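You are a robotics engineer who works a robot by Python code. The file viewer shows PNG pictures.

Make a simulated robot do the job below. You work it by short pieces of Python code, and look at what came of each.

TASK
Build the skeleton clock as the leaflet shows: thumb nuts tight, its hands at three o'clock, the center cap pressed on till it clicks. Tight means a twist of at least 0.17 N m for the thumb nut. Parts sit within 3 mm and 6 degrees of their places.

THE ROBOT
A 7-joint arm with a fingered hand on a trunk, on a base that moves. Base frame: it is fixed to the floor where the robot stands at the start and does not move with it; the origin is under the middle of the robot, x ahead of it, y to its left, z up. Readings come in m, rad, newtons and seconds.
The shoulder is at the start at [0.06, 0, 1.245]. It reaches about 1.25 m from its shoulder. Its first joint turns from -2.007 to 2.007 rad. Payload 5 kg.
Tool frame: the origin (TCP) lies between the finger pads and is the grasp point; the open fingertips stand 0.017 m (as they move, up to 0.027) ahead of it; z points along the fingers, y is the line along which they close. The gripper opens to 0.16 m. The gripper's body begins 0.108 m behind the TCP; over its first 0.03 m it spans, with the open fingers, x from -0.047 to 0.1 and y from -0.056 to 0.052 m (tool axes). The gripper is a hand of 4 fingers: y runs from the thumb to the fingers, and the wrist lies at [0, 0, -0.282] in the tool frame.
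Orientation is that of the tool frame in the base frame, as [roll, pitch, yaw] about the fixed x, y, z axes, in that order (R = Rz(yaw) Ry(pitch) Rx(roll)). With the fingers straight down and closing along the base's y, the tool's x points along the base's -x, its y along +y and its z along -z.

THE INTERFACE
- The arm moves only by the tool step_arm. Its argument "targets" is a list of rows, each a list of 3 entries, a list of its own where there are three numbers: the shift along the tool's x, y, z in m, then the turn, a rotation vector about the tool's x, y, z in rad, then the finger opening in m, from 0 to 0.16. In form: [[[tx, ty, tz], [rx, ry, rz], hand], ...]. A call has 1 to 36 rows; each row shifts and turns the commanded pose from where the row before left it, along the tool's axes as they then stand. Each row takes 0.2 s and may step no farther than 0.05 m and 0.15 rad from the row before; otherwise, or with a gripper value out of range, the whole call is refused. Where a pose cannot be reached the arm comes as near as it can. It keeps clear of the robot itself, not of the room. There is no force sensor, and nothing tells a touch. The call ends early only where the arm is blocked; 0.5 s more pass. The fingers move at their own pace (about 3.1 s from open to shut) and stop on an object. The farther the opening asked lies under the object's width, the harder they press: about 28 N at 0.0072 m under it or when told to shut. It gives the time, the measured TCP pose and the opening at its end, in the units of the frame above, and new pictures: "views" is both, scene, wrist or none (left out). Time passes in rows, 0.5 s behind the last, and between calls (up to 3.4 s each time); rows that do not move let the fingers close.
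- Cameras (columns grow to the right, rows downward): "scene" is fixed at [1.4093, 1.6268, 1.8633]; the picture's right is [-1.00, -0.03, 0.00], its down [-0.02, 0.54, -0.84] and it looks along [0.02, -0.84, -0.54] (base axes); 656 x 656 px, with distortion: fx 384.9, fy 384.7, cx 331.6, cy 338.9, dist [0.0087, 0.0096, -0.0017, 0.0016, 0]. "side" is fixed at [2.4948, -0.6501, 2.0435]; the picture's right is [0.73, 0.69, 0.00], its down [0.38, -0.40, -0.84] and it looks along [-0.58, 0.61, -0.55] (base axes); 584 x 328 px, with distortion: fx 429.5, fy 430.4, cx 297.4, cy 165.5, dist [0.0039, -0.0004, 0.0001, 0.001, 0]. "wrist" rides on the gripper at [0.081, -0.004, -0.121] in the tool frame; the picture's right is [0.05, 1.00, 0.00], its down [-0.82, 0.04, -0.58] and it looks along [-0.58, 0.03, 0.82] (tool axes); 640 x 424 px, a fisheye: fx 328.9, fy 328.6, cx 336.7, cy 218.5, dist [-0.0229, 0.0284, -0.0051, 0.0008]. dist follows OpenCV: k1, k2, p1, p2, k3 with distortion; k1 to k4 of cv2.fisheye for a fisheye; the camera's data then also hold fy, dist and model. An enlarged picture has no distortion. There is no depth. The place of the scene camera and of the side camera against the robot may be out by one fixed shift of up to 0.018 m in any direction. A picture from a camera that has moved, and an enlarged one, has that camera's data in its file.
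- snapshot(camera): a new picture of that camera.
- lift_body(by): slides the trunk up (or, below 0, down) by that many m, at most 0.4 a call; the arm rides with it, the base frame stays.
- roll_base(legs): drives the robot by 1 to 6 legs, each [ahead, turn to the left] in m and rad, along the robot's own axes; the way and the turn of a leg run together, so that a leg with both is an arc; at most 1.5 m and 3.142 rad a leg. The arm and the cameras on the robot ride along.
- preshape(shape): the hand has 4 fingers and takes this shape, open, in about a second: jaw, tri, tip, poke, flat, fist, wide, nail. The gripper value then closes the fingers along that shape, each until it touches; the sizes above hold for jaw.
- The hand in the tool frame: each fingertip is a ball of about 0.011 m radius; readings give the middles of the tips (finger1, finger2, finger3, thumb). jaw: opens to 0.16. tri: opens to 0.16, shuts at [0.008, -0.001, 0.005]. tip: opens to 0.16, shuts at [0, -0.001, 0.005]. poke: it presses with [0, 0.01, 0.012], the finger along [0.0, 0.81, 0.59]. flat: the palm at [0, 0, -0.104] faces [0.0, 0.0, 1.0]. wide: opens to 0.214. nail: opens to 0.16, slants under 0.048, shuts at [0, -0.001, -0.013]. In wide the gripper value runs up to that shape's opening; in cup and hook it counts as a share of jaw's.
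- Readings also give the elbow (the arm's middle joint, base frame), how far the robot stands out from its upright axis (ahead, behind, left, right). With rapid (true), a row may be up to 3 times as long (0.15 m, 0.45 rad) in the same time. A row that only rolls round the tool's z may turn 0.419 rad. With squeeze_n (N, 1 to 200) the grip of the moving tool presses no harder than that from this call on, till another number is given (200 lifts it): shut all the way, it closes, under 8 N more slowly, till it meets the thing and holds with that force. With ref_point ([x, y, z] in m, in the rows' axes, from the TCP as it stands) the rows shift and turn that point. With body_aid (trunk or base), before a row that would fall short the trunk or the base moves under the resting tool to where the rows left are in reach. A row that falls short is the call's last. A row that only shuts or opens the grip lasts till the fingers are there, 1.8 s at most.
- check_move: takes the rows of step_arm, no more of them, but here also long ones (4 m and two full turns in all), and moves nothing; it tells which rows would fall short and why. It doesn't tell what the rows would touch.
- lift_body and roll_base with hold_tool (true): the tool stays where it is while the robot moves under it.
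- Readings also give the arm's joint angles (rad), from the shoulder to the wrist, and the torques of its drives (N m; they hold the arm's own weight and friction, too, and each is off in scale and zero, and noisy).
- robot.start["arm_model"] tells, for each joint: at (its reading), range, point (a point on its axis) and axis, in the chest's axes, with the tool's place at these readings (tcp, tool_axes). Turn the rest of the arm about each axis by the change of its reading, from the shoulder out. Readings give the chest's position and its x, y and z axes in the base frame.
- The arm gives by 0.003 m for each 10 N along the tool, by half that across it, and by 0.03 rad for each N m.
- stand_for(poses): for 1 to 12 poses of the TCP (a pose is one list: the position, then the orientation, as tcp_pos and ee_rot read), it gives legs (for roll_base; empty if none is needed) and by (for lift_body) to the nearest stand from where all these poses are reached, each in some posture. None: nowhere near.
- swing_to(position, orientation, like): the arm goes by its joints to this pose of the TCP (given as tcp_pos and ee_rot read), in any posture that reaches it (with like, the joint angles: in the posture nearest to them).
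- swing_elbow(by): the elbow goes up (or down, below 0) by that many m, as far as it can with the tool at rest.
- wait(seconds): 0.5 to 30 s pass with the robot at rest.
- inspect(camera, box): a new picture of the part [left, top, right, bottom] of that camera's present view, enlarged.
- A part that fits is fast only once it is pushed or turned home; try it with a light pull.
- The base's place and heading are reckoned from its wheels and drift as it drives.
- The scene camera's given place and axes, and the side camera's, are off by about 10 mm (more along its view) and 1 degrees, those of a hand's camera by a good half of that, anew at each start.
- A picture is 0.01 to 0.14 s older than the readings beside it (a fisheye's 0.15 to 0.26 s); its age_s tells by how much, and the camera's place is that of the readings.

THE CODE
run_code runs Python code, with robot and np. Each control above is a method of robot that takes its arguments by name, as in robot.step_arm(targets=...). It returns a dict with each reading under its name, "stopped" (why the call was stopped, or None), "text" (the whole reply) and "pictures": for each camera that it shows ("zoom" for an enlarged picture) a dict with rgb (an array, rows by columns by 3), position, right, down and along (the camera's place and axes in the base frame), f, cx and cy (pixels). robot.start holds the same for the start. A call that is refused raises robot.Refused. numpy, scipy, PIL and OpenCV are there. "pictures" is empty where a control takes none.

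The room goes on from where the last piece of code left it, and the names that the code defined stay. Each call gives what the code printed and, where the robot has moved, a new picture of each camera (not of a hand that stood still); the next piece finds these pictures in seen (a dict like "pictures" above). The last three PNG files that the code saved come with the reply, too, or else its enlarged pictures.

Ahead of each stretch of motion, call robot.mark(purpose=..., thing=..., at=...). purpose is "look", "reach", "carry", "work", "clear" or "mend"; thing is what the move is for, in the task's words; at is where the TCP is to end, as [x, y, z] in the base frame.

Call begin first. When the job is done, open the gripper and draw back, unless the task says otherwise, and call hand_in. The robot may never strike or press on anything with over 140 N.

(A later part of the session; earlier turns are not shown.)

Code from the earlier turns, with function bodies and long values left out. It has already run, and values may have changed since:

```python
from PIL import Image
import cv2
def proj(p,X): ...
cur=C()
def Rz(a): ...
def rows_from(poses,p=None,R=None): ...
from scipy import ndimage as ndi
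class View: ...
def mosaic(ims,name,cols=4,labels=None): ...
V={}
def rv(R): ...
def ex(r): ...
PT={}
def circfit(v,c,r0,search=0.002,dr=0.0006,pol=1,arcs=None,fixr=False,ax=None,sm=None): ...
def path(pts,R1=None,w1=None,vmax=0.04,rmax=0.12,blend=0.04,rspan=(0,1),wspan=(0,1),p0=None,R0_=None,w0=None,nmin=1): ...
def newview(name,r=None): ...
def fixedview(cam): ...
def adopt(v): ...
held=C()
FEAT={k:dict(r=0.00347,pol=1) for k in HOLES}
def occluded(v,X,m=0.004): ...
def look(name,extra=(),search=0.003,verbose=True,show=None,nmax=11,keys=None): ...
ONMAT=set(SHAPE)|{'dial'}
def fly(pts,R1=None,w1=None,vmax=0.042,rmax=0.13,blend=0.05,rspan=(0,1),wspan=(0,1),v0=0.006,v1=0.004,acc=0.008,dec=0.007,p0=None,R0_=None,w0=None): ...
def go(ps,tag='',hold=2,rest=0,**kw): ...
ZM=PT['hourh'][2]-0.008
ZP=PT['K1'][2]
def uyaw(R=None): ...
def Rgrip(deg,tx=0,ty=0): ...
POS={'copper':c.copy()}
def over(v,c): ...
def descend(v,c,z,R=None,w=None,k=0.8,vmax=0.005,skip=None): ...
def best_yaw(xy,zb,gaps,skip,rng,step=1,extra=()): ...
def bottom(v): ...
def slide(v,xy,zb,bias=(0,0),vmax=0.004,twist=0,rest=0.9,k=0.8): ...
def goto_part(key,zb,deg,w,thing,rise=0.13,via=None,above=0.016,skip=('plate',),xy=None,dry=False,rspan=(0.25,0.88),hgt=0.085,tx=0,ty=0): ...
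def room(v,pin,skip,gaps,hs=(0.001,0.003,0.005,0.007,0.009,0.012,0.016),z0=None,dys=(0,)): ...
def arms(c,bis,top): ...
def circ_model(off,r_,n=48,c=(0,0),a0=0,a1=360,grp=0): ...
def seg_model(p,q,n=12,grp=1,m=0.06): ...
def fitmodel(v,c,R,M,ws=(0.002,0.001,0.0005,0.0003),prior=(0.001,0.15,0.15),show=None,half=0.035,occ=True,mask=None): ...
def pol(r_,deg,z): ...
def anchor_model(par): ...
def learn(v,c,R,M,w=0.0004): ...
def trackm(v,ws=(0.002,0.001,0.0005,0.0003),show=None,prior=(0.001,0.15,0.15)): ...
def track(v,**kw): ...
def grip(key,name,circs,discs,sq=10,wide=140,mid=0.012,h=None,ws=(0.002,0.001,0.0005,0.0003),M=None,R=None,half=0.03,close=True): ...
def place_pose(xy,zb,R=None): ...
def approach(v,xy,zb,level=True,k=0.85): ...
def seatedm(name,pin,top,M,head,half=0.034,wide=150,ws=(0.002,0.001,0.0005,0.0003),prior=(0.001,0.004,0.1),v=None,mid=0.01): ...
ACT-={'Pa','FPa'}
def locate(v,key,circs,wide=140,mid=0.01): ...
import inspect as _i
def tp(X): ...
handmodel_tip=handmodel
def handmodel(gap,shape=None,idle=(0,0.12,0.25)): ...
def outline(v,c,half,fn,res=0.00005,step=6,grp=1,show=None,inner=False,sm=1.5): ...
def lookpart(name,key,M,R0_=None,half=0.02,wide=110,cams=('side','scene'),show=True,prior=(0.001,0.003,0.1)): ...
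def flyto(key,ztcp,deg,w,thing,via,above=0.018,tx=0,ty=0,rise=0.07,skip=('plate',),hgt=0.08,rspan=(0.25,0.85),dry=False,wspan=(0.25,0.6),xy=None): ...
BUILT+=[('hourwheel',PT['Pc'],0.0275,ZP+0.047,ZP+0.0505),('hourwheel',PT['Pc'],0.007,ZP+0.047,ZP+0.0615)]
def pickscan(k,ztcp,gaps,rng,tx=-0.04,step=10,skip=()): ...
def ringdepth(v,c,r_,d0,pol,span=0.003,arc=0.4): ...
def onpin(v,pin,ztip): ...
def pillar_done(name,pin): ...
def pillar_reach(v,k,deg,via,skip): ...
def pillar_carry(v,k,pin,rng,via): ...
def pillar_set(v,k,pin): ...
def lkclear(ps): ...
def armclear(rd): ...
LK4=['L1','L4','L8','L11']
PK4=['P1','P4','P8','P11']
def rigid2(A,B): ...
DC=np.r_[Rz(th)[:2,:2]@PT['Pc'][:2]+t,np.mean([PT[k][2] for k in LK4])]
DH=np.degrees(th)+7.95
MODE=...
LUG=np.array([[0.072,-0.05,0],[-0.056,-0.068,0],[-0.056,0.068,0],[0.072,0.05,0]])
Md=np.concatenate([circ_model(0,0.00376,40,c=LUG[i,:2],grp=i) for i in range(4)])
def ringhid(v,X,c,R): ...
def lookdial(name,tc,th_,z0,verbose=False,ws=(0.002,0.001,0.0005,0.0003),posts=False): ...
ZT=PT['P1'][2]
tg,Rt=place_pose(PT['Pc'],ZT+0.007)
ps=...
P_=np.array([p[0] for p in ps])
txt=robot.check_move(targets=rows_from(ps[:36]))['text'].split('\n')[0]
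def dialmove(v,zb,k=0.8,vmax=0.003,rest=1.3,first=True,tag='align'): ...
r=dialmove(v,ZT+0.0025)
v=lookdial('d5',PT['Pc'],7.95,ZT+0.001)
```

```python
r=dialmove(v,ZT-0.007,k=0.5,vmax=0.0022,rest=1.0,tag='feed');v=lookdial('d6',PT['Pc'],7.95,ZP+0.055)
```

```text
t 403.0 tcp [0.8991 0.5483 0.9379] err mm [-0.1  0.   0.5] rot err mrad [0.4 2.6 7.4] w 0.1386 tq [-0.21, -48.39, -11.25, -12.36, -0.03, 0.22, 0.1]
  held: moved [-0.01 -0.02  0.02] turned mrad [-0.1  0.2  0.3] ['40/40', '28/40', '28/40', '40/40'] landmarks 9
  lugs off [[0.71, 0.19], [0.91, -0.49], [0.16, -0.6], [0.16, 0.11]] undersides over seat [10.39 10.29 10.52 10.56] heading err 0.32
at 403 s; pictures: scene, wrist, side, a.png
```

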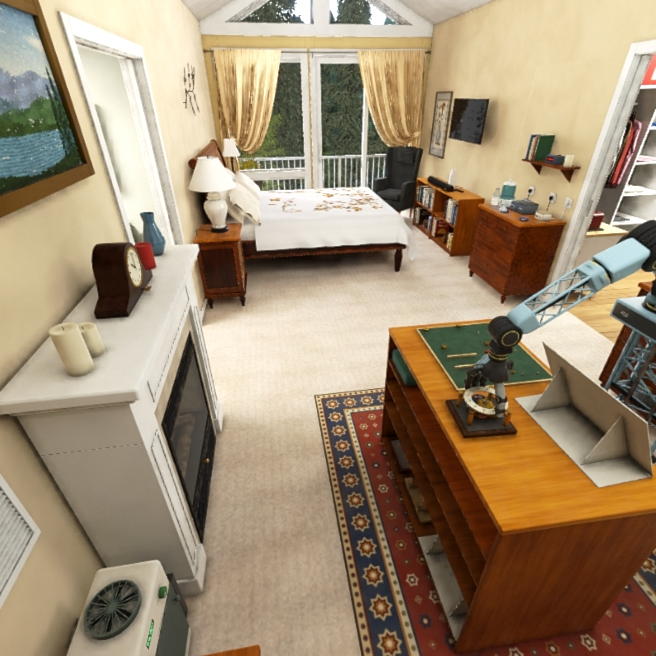

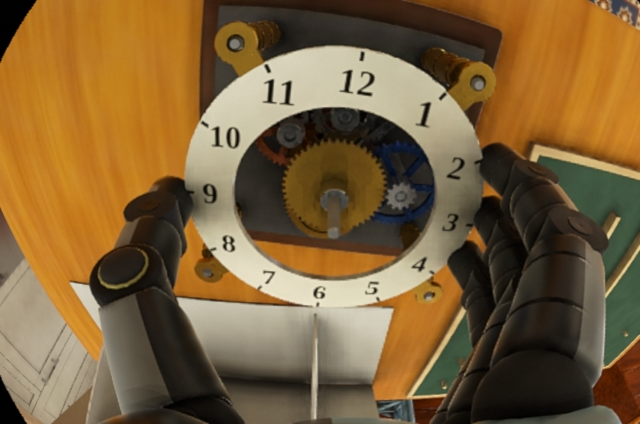

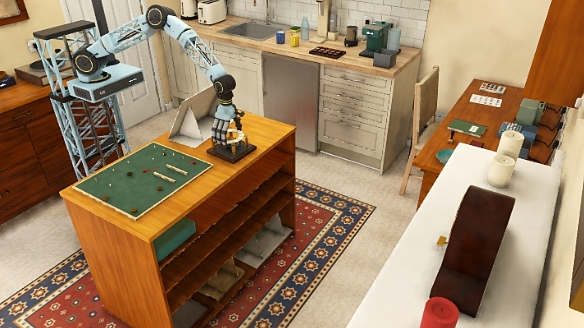

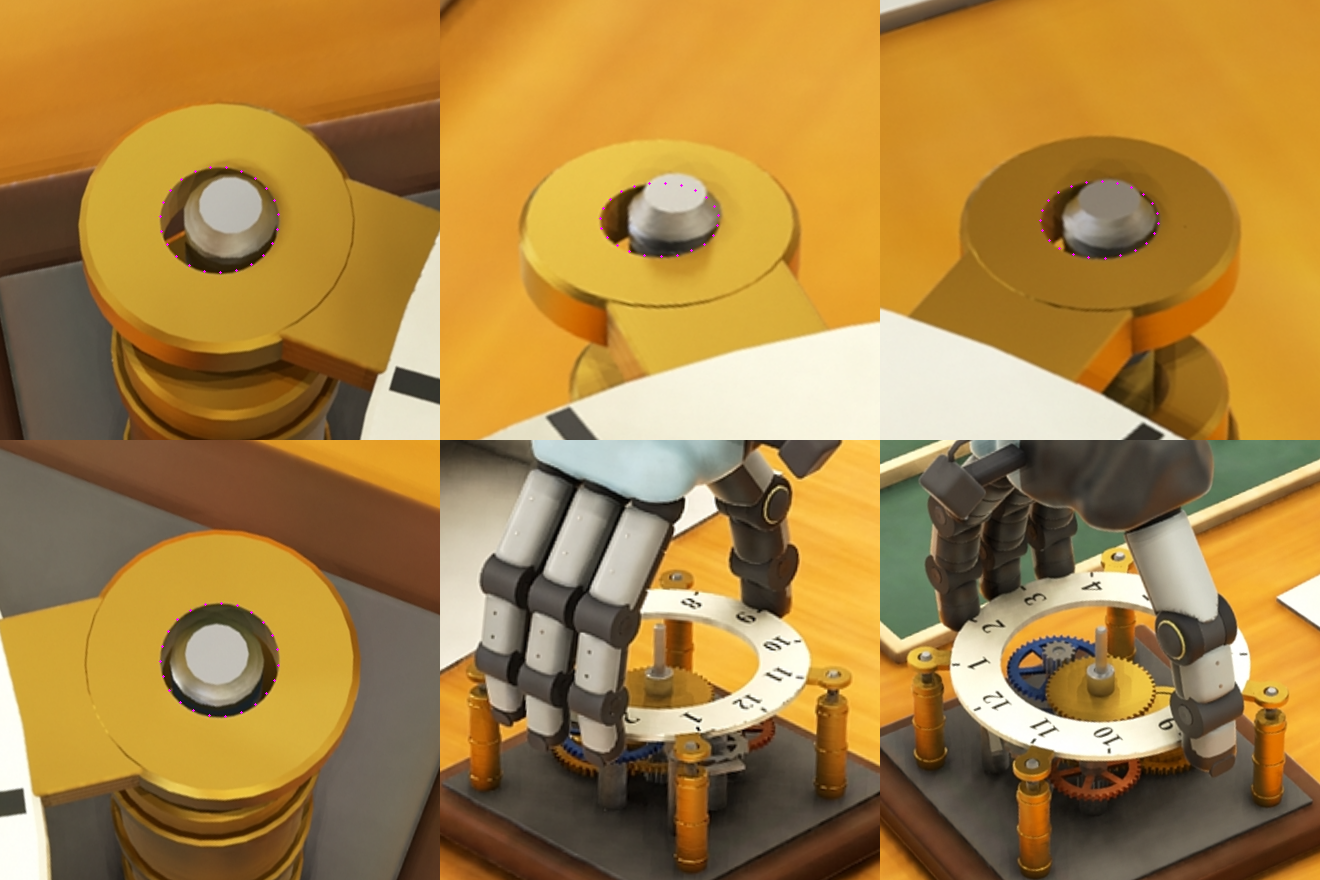

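```python
r=dialmove(v,ZP+0.0545,k=0.45,vmax=0.003,rest=0.9,tag='seat');v=lookdial('d7',PT['Pc'],7.95,ZP+0.055,ws=(0.001,0.0005,0.0003))
```

```text
t 405.3 tcp [0.9    0.549  0.9276] err mm [ 0.2  1.1 -1.4] rot err mrad [-5.5 -1.6 -7. ] w 0.139 tq [-0.33, -48.07, -11.32, -11.78, -0.1, 0.18, 0.09]
  held: moved [-0.    0.06 -0.09] turned mrad [2.9 0.7 0.8] ['16/40', '30/40', '31/40', '25/40'] landmarks 9
  lugs off [[-0.48, -0.65], [-0.61, -0.2], [-0.11, -0.13], [-0.12, -0.6]] undersides over seat [0.47 0.33 0.   0.23] heading err -0.21
at 405 s; pictures: scene, wrist, side, a.png
```

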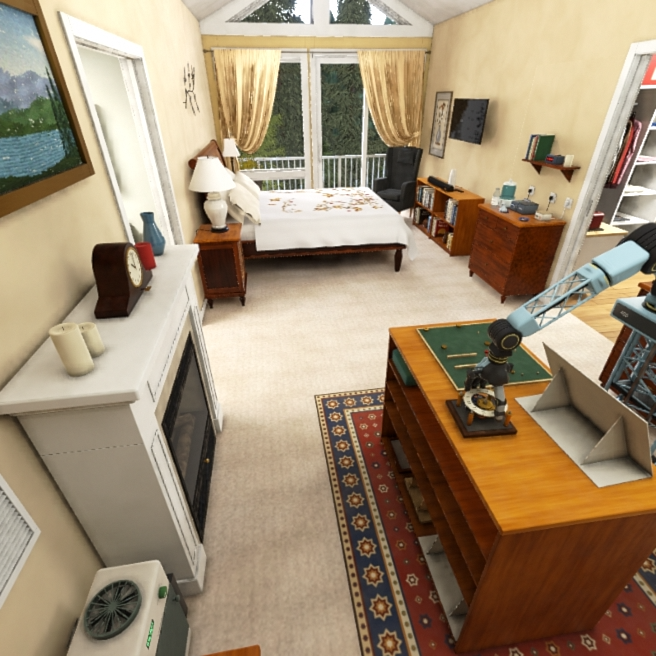

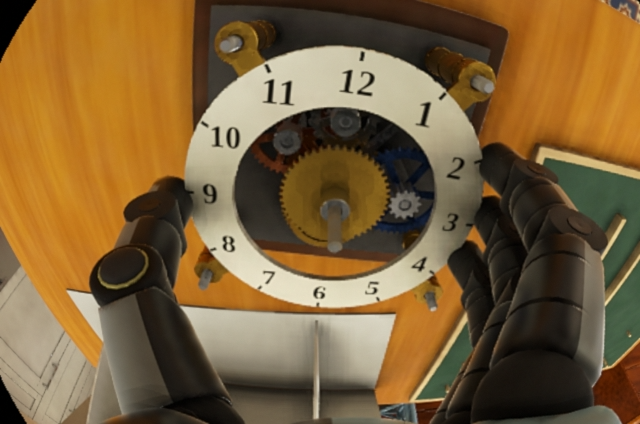

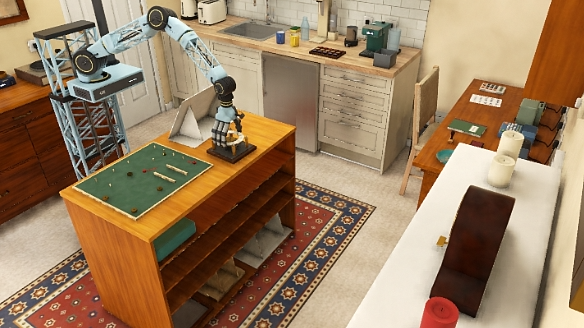

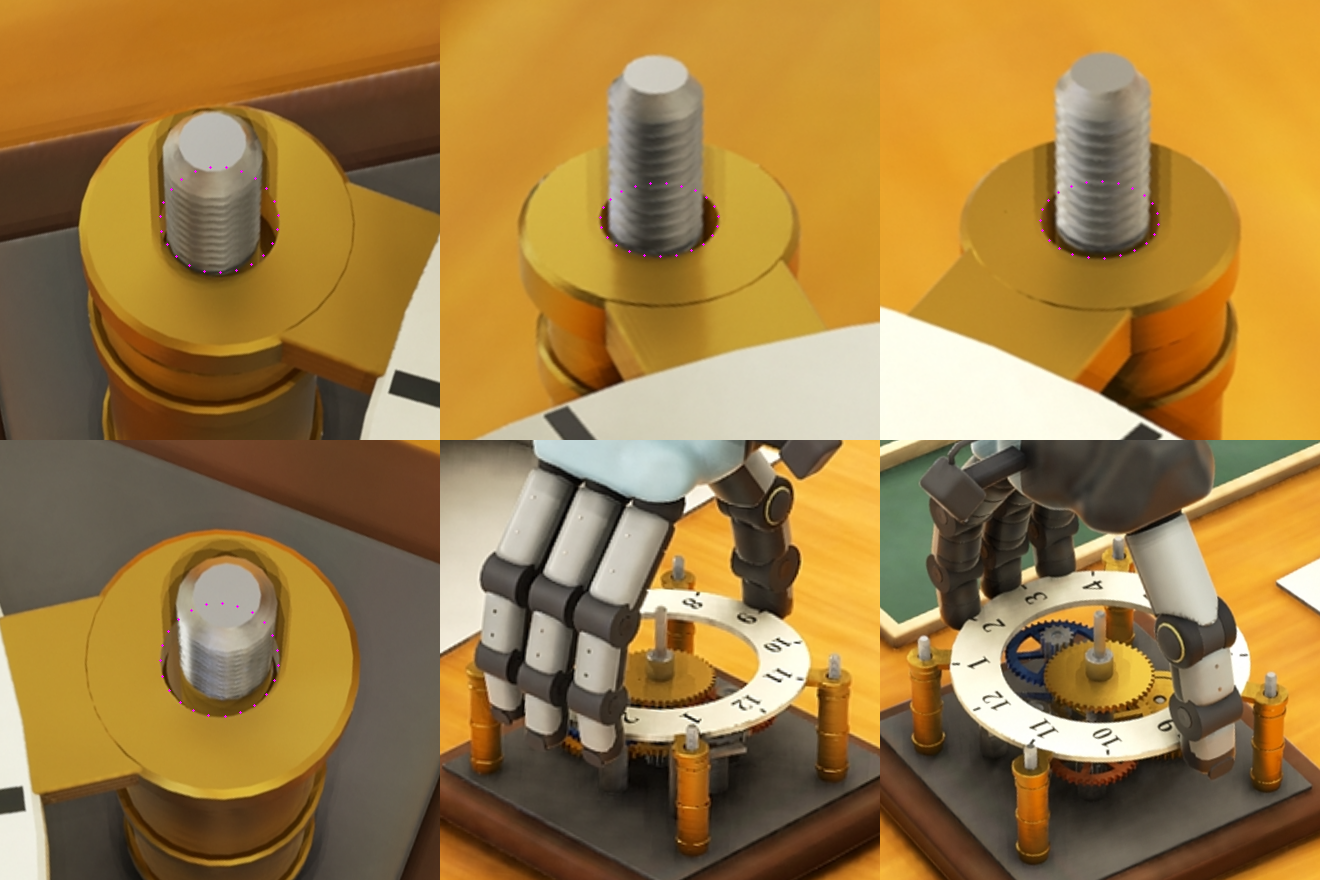

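```python
robot.mark(purpose='clear',thing='dial',at=list(cur.p+[0,0,0.06]))
r=go([(cur.p,cur.R,0.16)],'open',hold=0,rest=0.5)
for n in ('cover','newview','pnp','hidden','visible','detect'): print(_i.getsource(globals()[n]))
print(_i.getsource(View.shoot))
v=lookdial('d8',PT['Pc'],7.95,ZP+0.055,ws=(0.001,0.0005,0.0003),verbose=True)
print(v.read["joints allow a turn about the tool's z of"],v.read['joint angles'],[j['range'] for j in robot.start['arm_model']['joints']] if 'joints' in robot.start['arm_model'] else robot.start['arm_model'].keys())
```

```text
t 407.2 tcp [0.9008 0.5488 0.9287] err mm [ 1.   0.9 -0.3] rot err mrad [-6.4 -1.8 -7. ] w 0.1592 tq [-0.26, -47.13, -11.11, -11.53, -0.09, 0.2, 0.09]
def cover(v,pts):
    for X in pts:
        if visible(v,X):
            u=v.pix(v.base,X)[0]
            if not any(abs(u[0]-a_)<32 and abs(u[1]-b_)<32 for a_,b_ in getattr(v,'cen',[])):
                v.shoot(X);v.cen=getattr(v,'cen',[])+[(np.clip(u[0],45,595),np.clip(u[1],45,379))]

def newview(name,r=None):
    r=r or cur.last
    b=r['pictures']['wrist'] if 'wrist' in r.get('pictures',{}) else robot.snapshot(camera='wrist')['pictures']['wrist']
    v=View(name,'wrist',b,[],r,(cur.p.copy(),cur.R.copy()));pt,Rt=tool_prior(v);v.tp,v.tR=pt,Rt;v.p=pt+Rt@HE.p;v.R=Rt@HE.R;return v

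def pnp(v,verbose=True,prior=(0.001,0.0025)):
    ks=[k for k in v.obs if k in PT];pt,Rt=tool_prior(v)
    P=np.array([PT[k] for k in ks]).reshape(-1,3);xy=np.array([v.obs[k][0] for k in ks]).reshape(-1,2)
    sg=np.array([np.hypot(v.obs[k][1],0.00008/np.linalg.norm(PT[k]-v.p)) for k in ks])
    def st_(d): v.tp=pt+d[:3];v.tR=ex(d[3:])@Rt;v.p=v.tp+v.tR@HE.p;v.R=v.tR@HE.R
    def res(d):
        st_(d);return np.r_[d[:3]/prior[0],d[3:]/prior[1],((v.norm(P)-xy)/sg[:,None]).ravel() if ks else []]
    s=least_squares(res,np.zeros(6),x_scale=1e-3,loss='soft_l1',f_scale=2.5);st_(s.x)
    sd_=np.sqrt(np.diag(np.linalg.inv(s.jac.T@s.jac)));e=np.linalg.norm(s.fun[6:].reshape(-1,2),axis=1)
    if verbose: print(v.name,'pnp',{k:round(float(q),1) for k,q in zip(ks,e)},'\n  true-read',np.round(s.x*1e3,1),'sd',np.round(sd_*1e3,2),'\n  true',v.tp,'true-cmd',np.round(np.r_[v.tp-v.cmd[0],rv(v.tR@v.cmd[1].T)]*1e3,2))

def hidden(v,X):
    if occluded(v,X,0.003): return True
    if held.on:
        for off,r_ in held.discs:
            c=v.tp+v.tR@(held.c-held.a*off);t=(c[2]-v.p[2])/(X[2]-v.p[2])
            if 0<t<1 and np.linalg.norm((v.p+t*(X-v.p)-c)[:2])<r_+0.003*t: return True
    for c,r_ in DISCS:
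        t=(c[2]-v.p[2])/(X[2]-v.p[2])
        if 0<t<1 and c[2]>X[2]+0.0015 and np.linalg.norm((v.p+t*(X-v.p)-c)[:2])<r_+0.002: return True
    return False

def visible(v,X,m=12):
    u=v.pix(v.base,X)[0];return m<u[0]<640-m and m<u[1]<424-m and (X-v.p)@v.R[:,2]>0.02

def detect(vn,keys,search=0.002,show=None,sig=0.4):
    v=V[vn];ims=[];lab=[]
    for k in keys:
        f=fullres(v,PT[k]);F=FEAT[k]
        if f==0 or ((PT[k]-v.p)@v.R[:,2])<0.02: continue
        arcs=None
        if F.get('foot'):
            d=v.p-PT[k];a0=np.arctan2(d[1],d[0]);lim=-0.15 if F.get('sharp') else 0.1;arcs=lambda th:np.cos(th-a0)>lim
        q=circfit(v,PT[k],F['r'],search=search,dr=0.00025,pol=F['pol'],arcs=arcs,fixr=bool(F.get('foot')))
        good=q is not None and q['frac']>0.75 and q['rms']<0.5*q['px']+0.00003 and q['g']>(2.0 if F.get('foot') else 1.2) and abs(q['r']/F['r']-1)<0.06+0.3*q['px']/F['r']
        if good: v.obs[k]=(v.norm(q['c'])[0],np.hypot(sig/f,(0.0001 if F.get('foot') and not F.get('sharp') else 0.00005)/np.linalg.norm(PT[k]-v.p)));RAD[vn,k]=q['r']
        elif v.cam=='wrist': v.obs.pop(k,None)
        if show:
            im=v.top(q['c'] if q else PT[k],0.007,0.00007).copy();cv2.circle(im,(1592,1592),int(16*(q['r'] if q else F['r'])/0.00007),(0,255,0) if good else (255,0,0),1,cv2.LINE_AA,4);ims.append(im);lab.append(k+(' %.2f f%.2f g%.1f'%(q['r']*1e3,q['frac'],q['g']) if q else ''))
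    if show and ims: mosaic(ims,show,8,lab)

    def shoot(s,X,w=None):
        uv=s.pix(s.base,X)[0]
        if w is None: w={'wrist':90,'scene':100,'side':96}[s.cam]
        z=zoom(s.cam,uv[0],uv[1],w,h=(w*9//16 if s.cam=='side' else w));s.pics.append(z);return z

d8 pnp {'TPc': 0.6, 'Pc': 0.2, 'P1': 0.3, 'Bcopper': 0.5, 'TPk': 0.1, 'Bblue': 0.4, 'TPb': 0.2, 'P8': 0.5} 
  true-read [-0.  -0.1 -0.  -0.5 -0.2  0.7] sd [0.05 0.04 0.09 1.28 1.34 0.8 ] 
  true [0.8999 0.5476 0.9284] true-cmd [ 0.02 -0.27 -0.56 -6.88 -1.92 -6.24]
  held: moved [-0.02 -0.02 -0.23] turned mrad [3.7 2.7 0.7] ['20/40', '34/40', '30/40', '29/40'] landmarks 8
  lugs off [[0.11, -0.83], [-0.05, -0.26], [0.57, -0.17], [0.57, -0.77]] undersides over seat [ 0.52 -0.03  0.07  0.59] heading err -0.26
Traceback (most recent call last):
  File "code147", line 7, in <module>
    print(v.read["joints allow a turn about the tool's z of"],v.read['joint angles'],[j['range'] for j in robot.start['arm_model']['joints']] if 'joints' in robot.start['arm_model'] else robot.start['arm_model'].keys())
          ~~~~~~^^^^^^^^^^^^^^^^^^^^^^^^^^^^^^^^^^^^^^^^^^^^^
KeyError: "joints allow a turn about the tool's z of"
at 407 s; pictures: scene, wrist, side, a.png
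```

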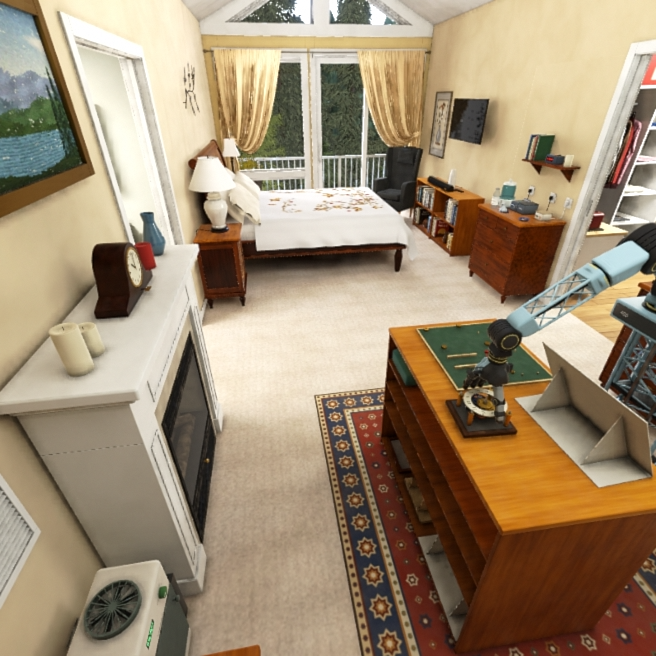

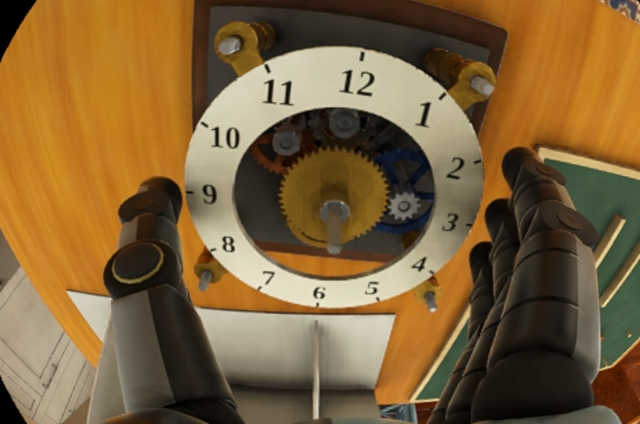

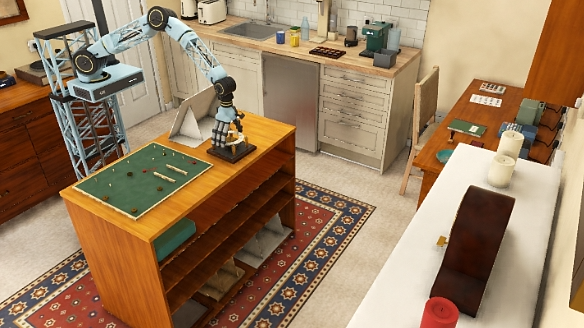

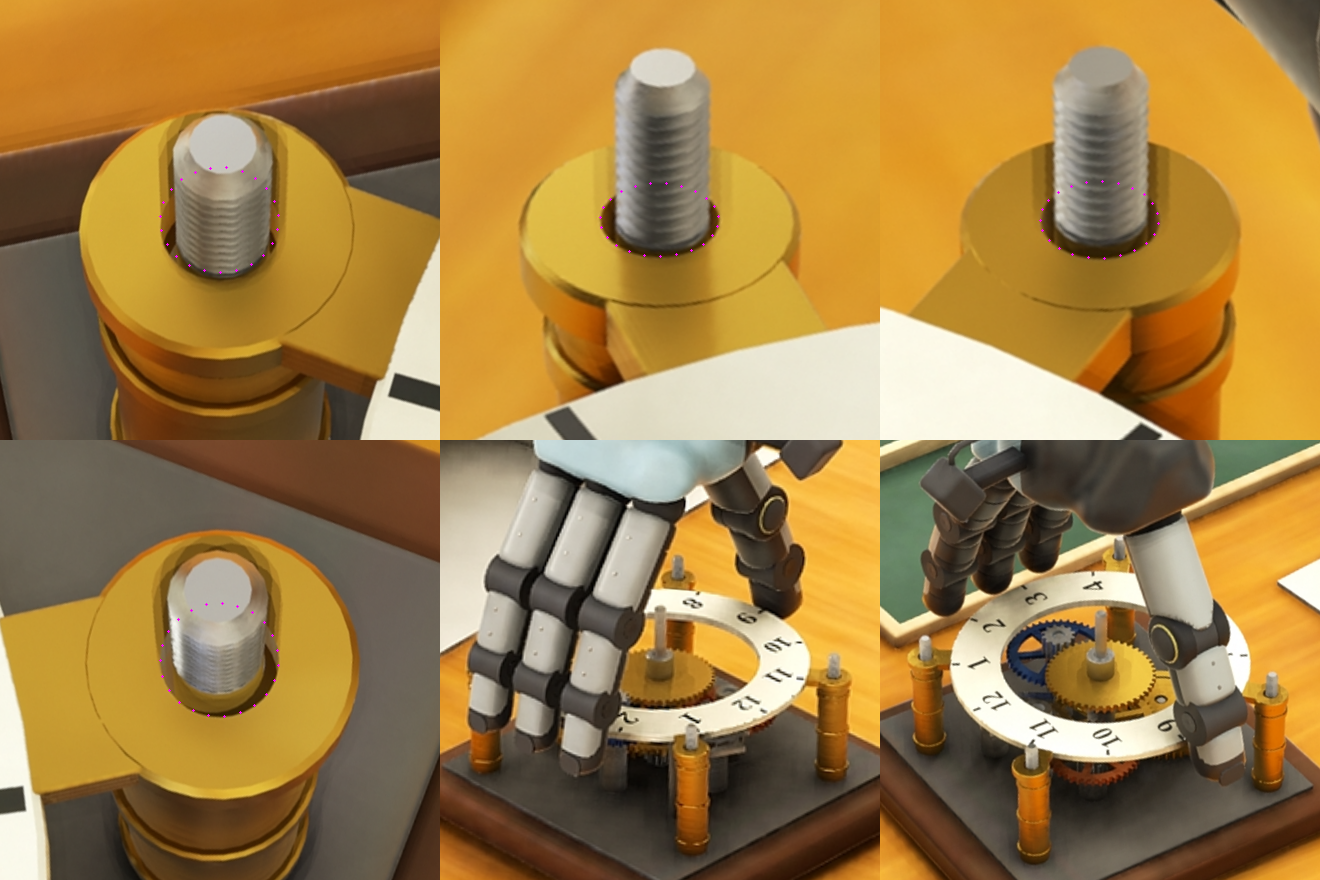

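```python
held.on=False
ZD=ZP+0.058
v=look('d9',extra=[PT[k] for k in PK4],keys=['Pc','TPc','P1','P4','P8','P11','Bcopper','TPk','Bblue','TPb','Bescape','TPe'])
Cd=np.r_[PT['Pc'][:2],ZD]
for a_ in range(0,360,30): v.shoot(Cd+0.063*np.array([np.cos(np.radians(a_+8)),np.sin(np.radians(a_+8)),0]),110)
Mr=np.concatenate([circ_model(0,0.05,90,grp=0),circ_model(0,0.075,120,grp=1)])
cd,Rd,info=fitmodel(v,Cd,np.eye(3),Mr,ws=(0.001,0.0005,0.0003),prior=(0.002,0.003,0.001),occ=False);print(np.round((cd-Cd)*1e3,2),np.round(Rd[:2,2]*1e3,1),info)
res=0.0001;im=v.top(np.r_[Cd[:2],cd[2]],0.08,res);n=im.shape[0];g_=im.astype(float).mean(-1)
yy,xx=np.mgrid[:n,:n];rr=np.hypot(yy-(n-1)/2,xx-(n-1)/2)*res;bg=ndi.maximum_filter(ndi.gaussian_filter(g_,3),61)
m=(ndi.gaussian_filter(g_,1)<0.62*bg)&(rr>0.053)&(rr<0.0742)
cs,hi=cv2.findContours(m.astype(np.uint8),cv2.RETR_LIST,cv2.CHAIN_APPROX_NONE);out=[];im=im.copy()
for q in cs:
    if len(q)<60: continue
    q=q[:,0].astype(float);P=np.stack([((n-1)/2-q[:,1])*res,((n-1)/2-q[:,0])*res,0*q[:,0]],1);P=ndi.gaussian_filter1d(P,2,axis=0,mode='wrap')
    T=np.roll(P,-3,0)-np.roll(P,3,0);T/=np.linalg.norm(T,axis=1)[:,None]+1e-12;st=((np.roll(T,4,0)*np.roll(T,-4,0)).sum(1)>0.9)&(np.hypot(P[:,0],P[:,1])<0.0735)
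    ii=[i for i in range(0,len(P),7) if st[i]];out.append(np.c_[P[ii],T[ii],np.ones(len(ii))])
    for i in ii: cv2.circle(im,(int(q[i,0]),int(q[i,1])),2,(255,0,255),-1)
Mn=np.concatenate(out);Cn=np.r_[Cd[:2],cd[2]];Mn=learn(v,Cn,np.eye(3),Mn,w=0.00015);print(len(Mn))
Image.fromarray(im).resize((1000,1000),Image.LANCZOS).save('a.png')
print(robot.start['arm_model'].keys() if isinstance(robot.start['arm_model'],dict) else '');print(str(robot.start['arm_model'])[:1200]);print(cur.last['text'][:1500])
```

```text
d9 pnp {'TPc': 0.6, 'Pc': 0.2, 'P1': 0.2, 'Bcopper': 0.4, 'TPk': 0.1, 'Bblue': 0.4, 'TPb': 0.2, 'P8': 0.4} 
  true-read [ 0.  -0.1 -0.  -0.7 -0.1  0.8] sd [0.05 0.04 0.09 1.29 1.34 0.8 ] 
  true [0.8999 0.5477 0.9284] true-cmd [ 0.03 -0.27 -0.56 -7.07 -1.76 -6.12]
[ 0.13 -0.41 -0.46] [-0.4  0.5] ['42/90', '99/120']
742
dict_keys(['at', 'range', 'point', 'axis', 'slides', 'tcp', 'tool_axes'])
{'at': [0.61226, 0.39479, 0.43022, 1.94604, -0.2159, 0.85102, -1.63799], 'range': [[-1.95477, 1.95477], [-0.31416, 2.70526], [-2.56563, 2.56563], [0.03491, 2.56563], [-2.86234, 2.86234], [-2.00713, 2.00713], [-3.00197, 3.00197]], 'point': [[0.068, 0.0, -0.1019], [0.0687, 0.0001, -0.0019], [0.1168, -0.0331, 0.136], [0.269, -0.1164, 0.4424], [0.4059, -0.1349, 0.3752], [0.6383, -0.1506, 0.1656], [0.6374, -0.1506, 0.0956]], 'axis': [[-0.007, 0.0, -1.0], [0.5748, 0.8183, -0.0041], [0.3213, -0.2211, 0.9208], [0.2085, 0.965, 0.1589], [0.7418, -0.0502, -0.6688], [0.0671, 0.9977, -0.0004], [-0.0128, 0.0005, -0.9999]], 'slides': [False, False, False, False, False, False, False], 'tcp': [0.6347, -0.1505, -0.1161], 'tool_axes': [[-0.9999, -0.0001, 0.0128], [-0.0001, 1.0, 0.0005], [-0.0128, 0.0005, -0.9999]]}
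time_s: 407.2
tcp_pos: [0.9008, 0.5488, 0.9287]
ee_rot: [3.126, 0.002, 0.219]
width: 0.1592
shape: jaw
fingertips: [[0.0296, 0.0909, 0.0074], [0.0005, 0.0902, 0.0054], [-0.0305, 0.0909, 0.0062], [0.0001, -0.0935, 0.0046]]
joint angles: [-0.447, 1.03, -0.417, 1.333, 0.449, 0.881, 1.477]
joint torques: [-0.26, -47.13, -11.11, -11.53, -0.09, 0.2, 0.09]
elbow: [0.5338, 0.4932, 1.4684]
trunk travel left (down, up): [-0.6, 0.39]
robot x, y, heading: [0.1085, 0.2212, 0.2]
stands out: [0.948, 0.312, 0.35, 0.35]
chest position: [0.0984, 0.2224, 1.2468]
chest axes: [[0.9795, 0.2012, 0.0069], [-0.2012, 0.9796, -0.0002], [-0.0068, -0.0012, 1.0]]
at 407 s; pictures: a.png
```

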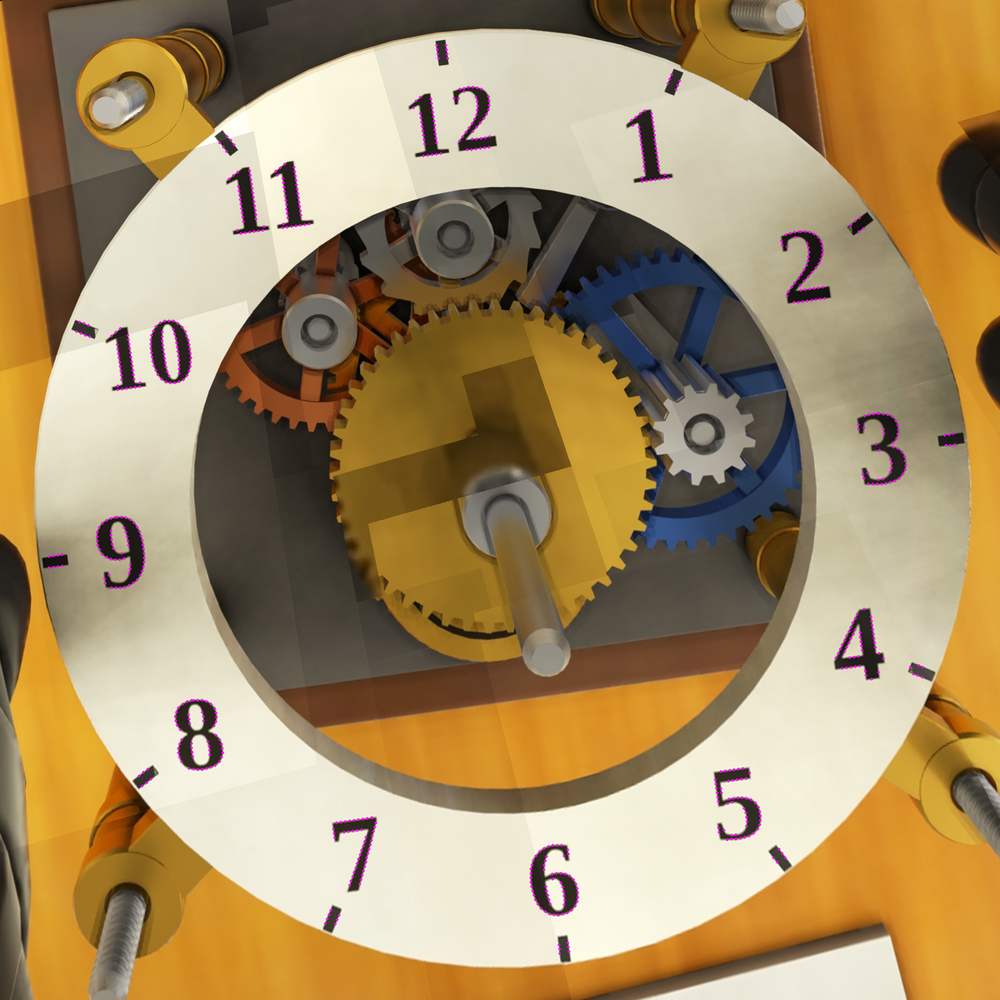

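```python
v=V['d9'];res=0.0002
yy,xx=np.mgrid[:780,:780];rr=np.hypot(yy-389.5,xx-389.5)*res;msk=(rr>0.054)&(rr<0.069)
hp=lambda im:(lambda g:ndi.gaussian_filter(g,3)-ndi.gaussian_filter(g,15))(im.astype(float).mean(-1))
for cam in ('side','scene'):
    f=fixedview(cam)
    for d in ((0.04,0.04),(0.04,-0.04),(-0.04,0.04),(-0.04,-0.04)): f.shoot(Cd+[d[0],d[1],0])
    sc=[];zs=np.arange(0.056,0.0601,0.00025)
    for z in zs:
        A=hp(v.top(np.r_[Cd[:2],ZP+z],0.078,res));imB=f.top(np.r_[Cd[:2],ZP+z],0.078,res);B=hp(imB);ok=msk&(ndi.gaussian_filter(imB.astype(float).mean(-1),15)>190)
        sc.append((A[ok]*B[ok]).sum()/np.sqrt((A[ok]**2).sum()*(B[ok]**2).sum()))
    i=int(np.argmax(sc));pp=np.polyfit(zs[max(0,i-2):i+3]*1e3,sc[max(0,i-2):i+3],2);print(cam,round(-pp[1]/2/pp[0],2),round(max(sc),3))
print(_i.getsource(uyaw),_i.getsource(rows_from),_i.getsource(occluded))
for k in ('nA','nB','nC','nD'): print(k,PT[k],(PT[k][2]-ZM)*1e3,FEAT[k])
```

```text
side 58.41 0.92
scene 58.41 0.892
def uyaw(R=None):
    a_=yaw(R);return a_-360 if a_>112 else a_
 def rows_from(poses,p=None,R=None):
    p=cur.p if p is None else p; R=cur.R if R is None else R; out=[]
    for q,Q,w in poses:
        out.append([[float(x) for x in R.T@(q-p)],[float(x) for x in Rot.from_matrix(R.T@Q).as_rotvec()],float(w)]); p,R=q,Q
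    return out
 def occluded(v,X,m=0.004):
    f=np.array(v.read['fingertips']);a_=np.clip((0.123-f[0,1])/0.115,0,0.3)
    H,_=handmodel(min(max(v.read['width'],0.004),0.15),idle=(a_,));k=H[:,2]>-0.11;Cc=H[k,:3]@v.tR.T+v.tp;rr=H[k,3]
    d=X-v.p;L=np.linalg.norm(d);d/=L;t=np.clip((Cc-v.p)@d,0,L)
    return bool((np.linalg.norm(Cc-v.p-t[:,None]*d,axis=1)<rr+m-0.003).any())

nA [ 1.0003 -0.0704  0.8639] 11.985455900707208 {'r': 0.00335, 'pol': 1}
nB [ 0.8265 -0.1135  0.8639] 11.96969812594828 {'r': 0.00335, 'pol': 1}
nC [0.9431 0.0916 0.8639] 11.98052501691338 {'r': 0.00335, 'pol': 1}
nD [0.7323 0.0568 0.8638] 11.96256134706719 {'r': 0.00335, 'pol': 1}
at 407 s; pictures: 1823_zoom.png, 1824_zoom.png, 1825_zoom.png
```

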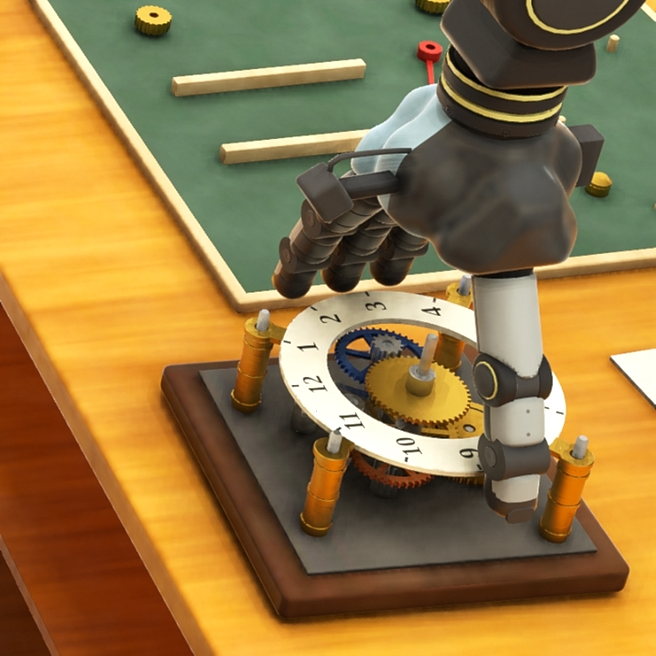

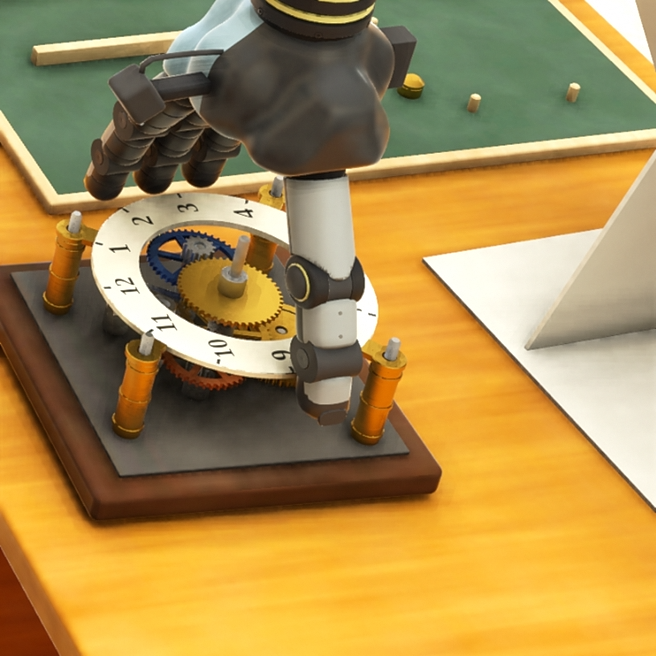

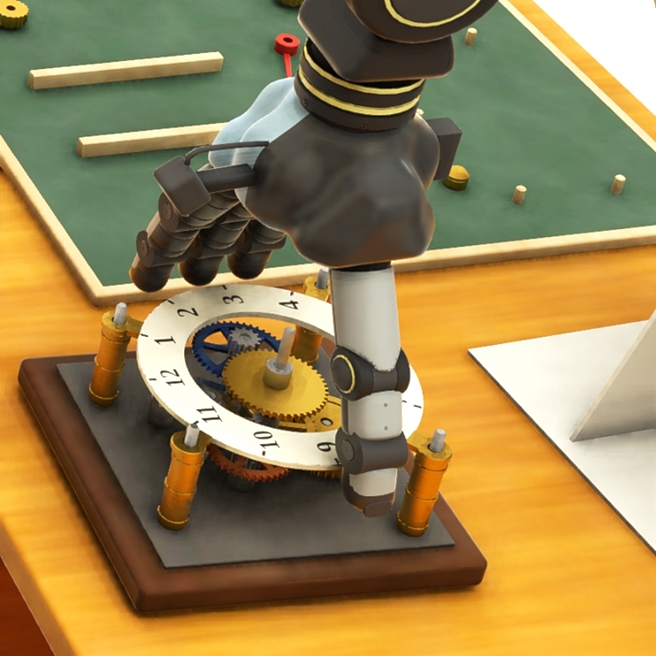

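```python
v=V['d9'];X=Mn[:,:3]+Cn;X=v.p+(X-v.p)*((ZP+0.05841-v.p[2])/(X[:,2]-v.p[2]))[:,None];MW=np.c_[X,Mn[:,3:]]   # numerals, base frame
ZD=ZP+0.0582
handmodel_nail=handmodel
def handmodel(gap,shape=None,idle=(0,0.12,0.25)):
    if (shape or MODE)!='jaw': return handmodel_nail(gap,shape,idle)
    H=handmodel_tip(gap,idle=())[0];out=[H]
    for g_ in ((gap,0.0) if gap<0.03 else (gap,)):
        F=handmodel_tip(g_,idle=())[0][:27]
        for x in (-0.03,0.03): out.append(F+[x,0,0,0,0])
    return np.concatenate(out),0.005
e12=np.array([np.cos(np.radians(DH)),np.sin(np.radians(DH)),0]);e9=np.array([-e12[1],e12[0],0])
BUILT+=[('rail',DC+e12*s+e9*l,0.007,ZM,ZM+0.012) for s in np.arange(-0.085,0.086,0.01) for l in (-0.042,0.042)]
BUILT+=[('ring',PT['Pc']+0.0625*np.array([np.cos(a_),np.sin(a_),0]),0.0128,ZP+0.054,ZD) for a_ in np.radians(np.arange(0,360,6))]
BUILT+=[('lug'+k,PT[k],0.009,ZP+0.054,ZD) for k in PK4]
PINCH_JAW=np.array([0,-0.0012,0.0052]);PINCH=PINCH_JAW
adopt(v);ZN=ZM+0.0185
r=flyto('nC',ZN,-45,0.038,'thumb nut',[[0.92,0.32,1.0]],above=0.015,tx=0,rise=0.075,skip=('plate','ring'),hgt=0.07,rspan=(0.13,0.9),wspan=(0.2,0.3))
if r:
    v=look('t0',extra=[PT['nC']]);v.shoot(PT['nC'],110);c=locate(v,'nC',[(0,0.00335,1,None)],wide=0);over(v,c);print(v.read['fingertips'])
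    f=fixedview('side');f.shoot(c);g_=fixedview('scene');g_.shoot(c)
    mosaic([v.virt(c,0.03,620),f.virt(c+[0,0,0.01],0.05,620),g_.virt(c+[0,0,0.01],0.05,620)],'a.png')
```

```text
rows 24 least clearance mm 12.3 nC row 23 leaflet 152
every row is in reach
t 413.8 tcp [0.9468 0.0935 0.8841] err mm [ 2.8  1.1 -1.3] rot err mrad [5.2 6.1 1.8] w 0.0403 tq [-0.43, -47.97, -0.94, -11.99, 0.08, 0.23, 0.1]
[0.424, 1.037, 0.073, 1.344, -0.089, 0.775, -0.906]
t0 pnp {'nC': 0.1, 'nA': 0.2, 'nB': 0.2} 
  true-read [-0.7  0.4  0.1  0.  -0.4 -0.5] sd [0.2  0.14 0.38 1.77 0.88 0.89] 
  true [0.9457 0.0932 0.8846] true-cmd [ 1.75  0.72 -0.78  4.82  4.37  1.07]
  part seen at [-0.49  0.47  1.18] ['72/72 +0.000']
part off the pinch (tool x,y) mm [ 1.38 -1.76] pinch over top 14.36 balls (read) over top [13.6 15. ] tilt [-4.4  4.8]
[[0.0297, 0.0299, 0.0063], [-0.0002, 0.0297, 0.006], [-0.0303, 0.0301, 0.0063], [0.0009, -0.0319, 0.0046]]
at 414 s; pictures: scene, wrist, side, a.png
```

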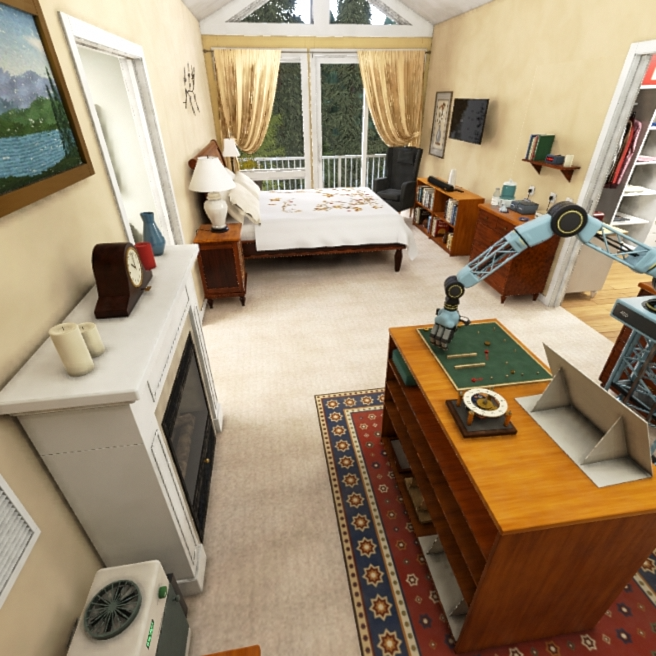

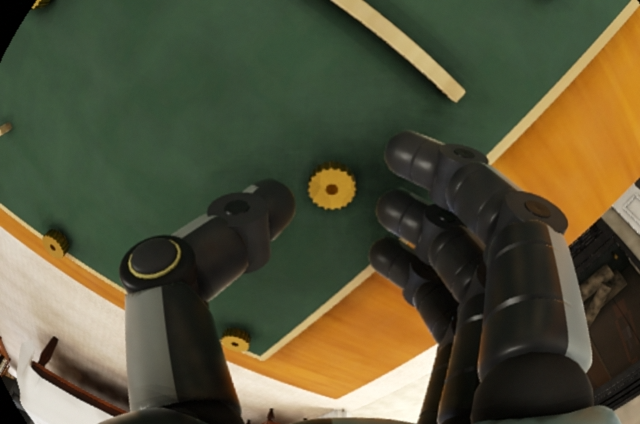

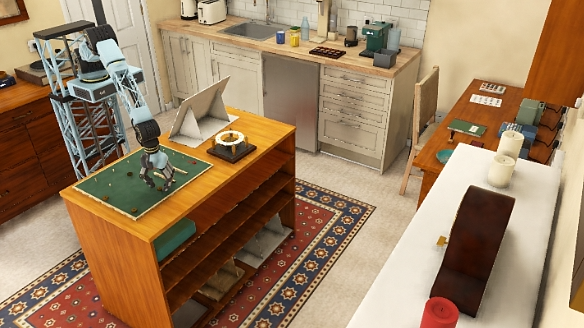

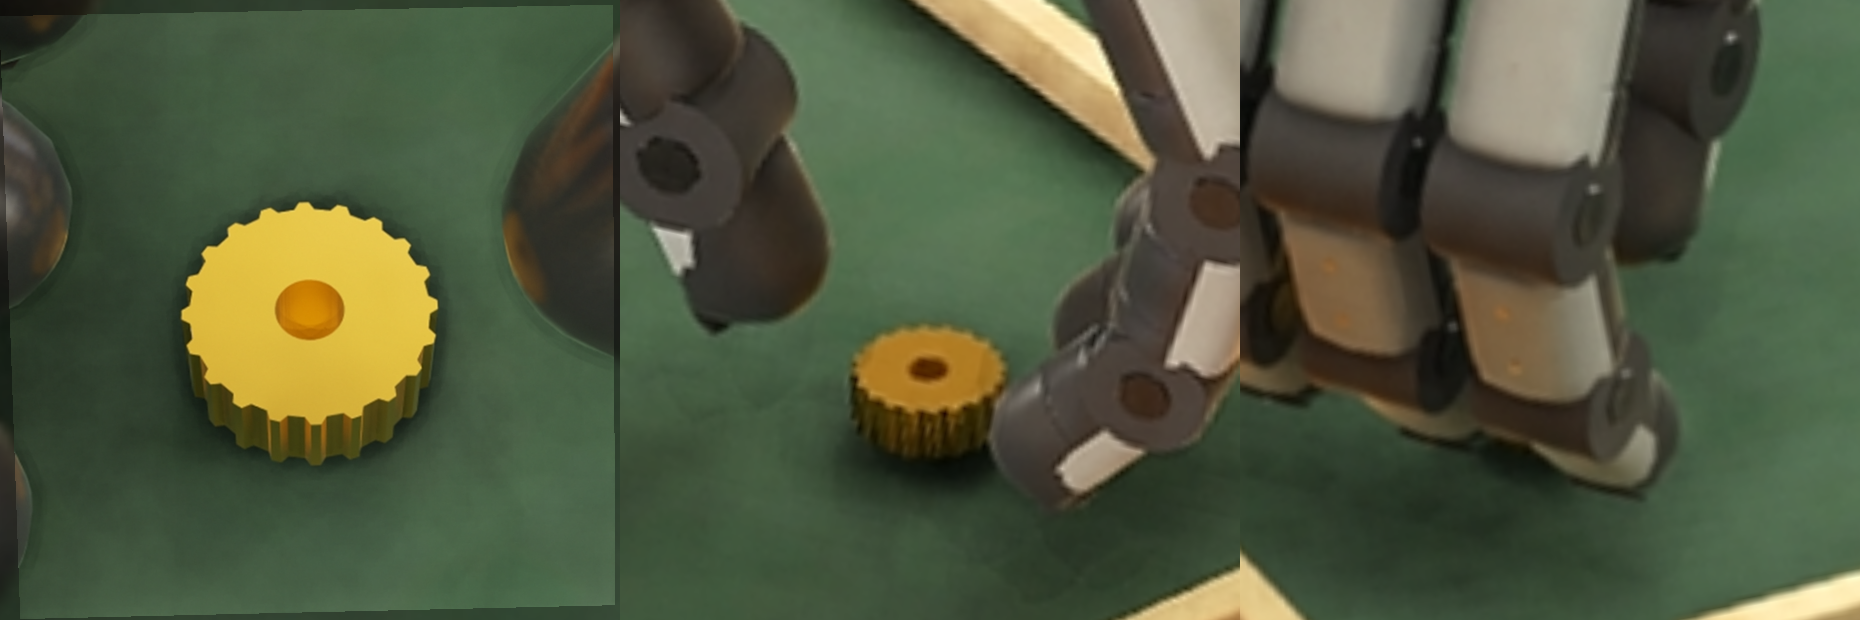

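```python
c=v.p+(c-v.p)*(PT['nC'][2]-v.p[2])/(c[2]-v.p[2]);sh=[]
im=v.top(c,0.015,0.00005);ref=im[300,150].astype(float);print(ref)
Mo=outline(v,c,0.015,lambda I:(I[...,0]>0.85*ref[0])&(I[...,1]>0.85*ref[1]),show=sh,step=5)
rr=np.hypot(Mo[:,0],Mo[:,1]);print(len(Mo),np.percentile(rr,[2,10,50,90,98])*1e3)
q=circfit(v,c,0.00335,search=0.0003,dr=0.00025,pol=1);print(q['r'])
Mt=np.concatenate([circ_model(0,q['r']),learn(v,c,np.eye(3),Mo[(rr>0.011)&(rr<0.013)],w=0.00012)])
POS['nC']=c.copy();over(v,c)
R=Rgrip(-45,0.0)
r=descend(v,c,ZN-0.0052,R=R,w=0.034,k=0.7)
v,c,Rt_=lookpart('t1','nC',Mt,half=0.03,wide=110)
```

```text
[229. 189.  61.]
167 [11.5799 11.5916 11.6409 12.3987 12.4192]
0.003385983460223251
part off the pinch (tool x,y) mm [ 0.7  -1.73] pinch over top 15.54 balls (read) over top [14.7 16.1] tilt [-4.4  4.8]
t 416.0 tcp [0.9439 0.0923 0.8693] err mm [-0.6 -0.4 -1.1] rot err mrad [-3.8 -7.5  1.8] w 0.0349 tq [-0.18, -47.93, -0.94, -11.69, 0.06, 0.21, 0.1]
  part seen at [-0.06  0.04  0.08] ['48/48', '113/113'] landmarks 3 tcp over mat 18.0 tcp over part top 5.94
part off the pinch (tool x,y) mm [ 0.32 -0.25] pinch over top 0.74 balls (read) over top [-1.7  1.7] tilt [ 5.5 -3.8]
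at 416 s; pictures: scene, wrist, side, a.png
```

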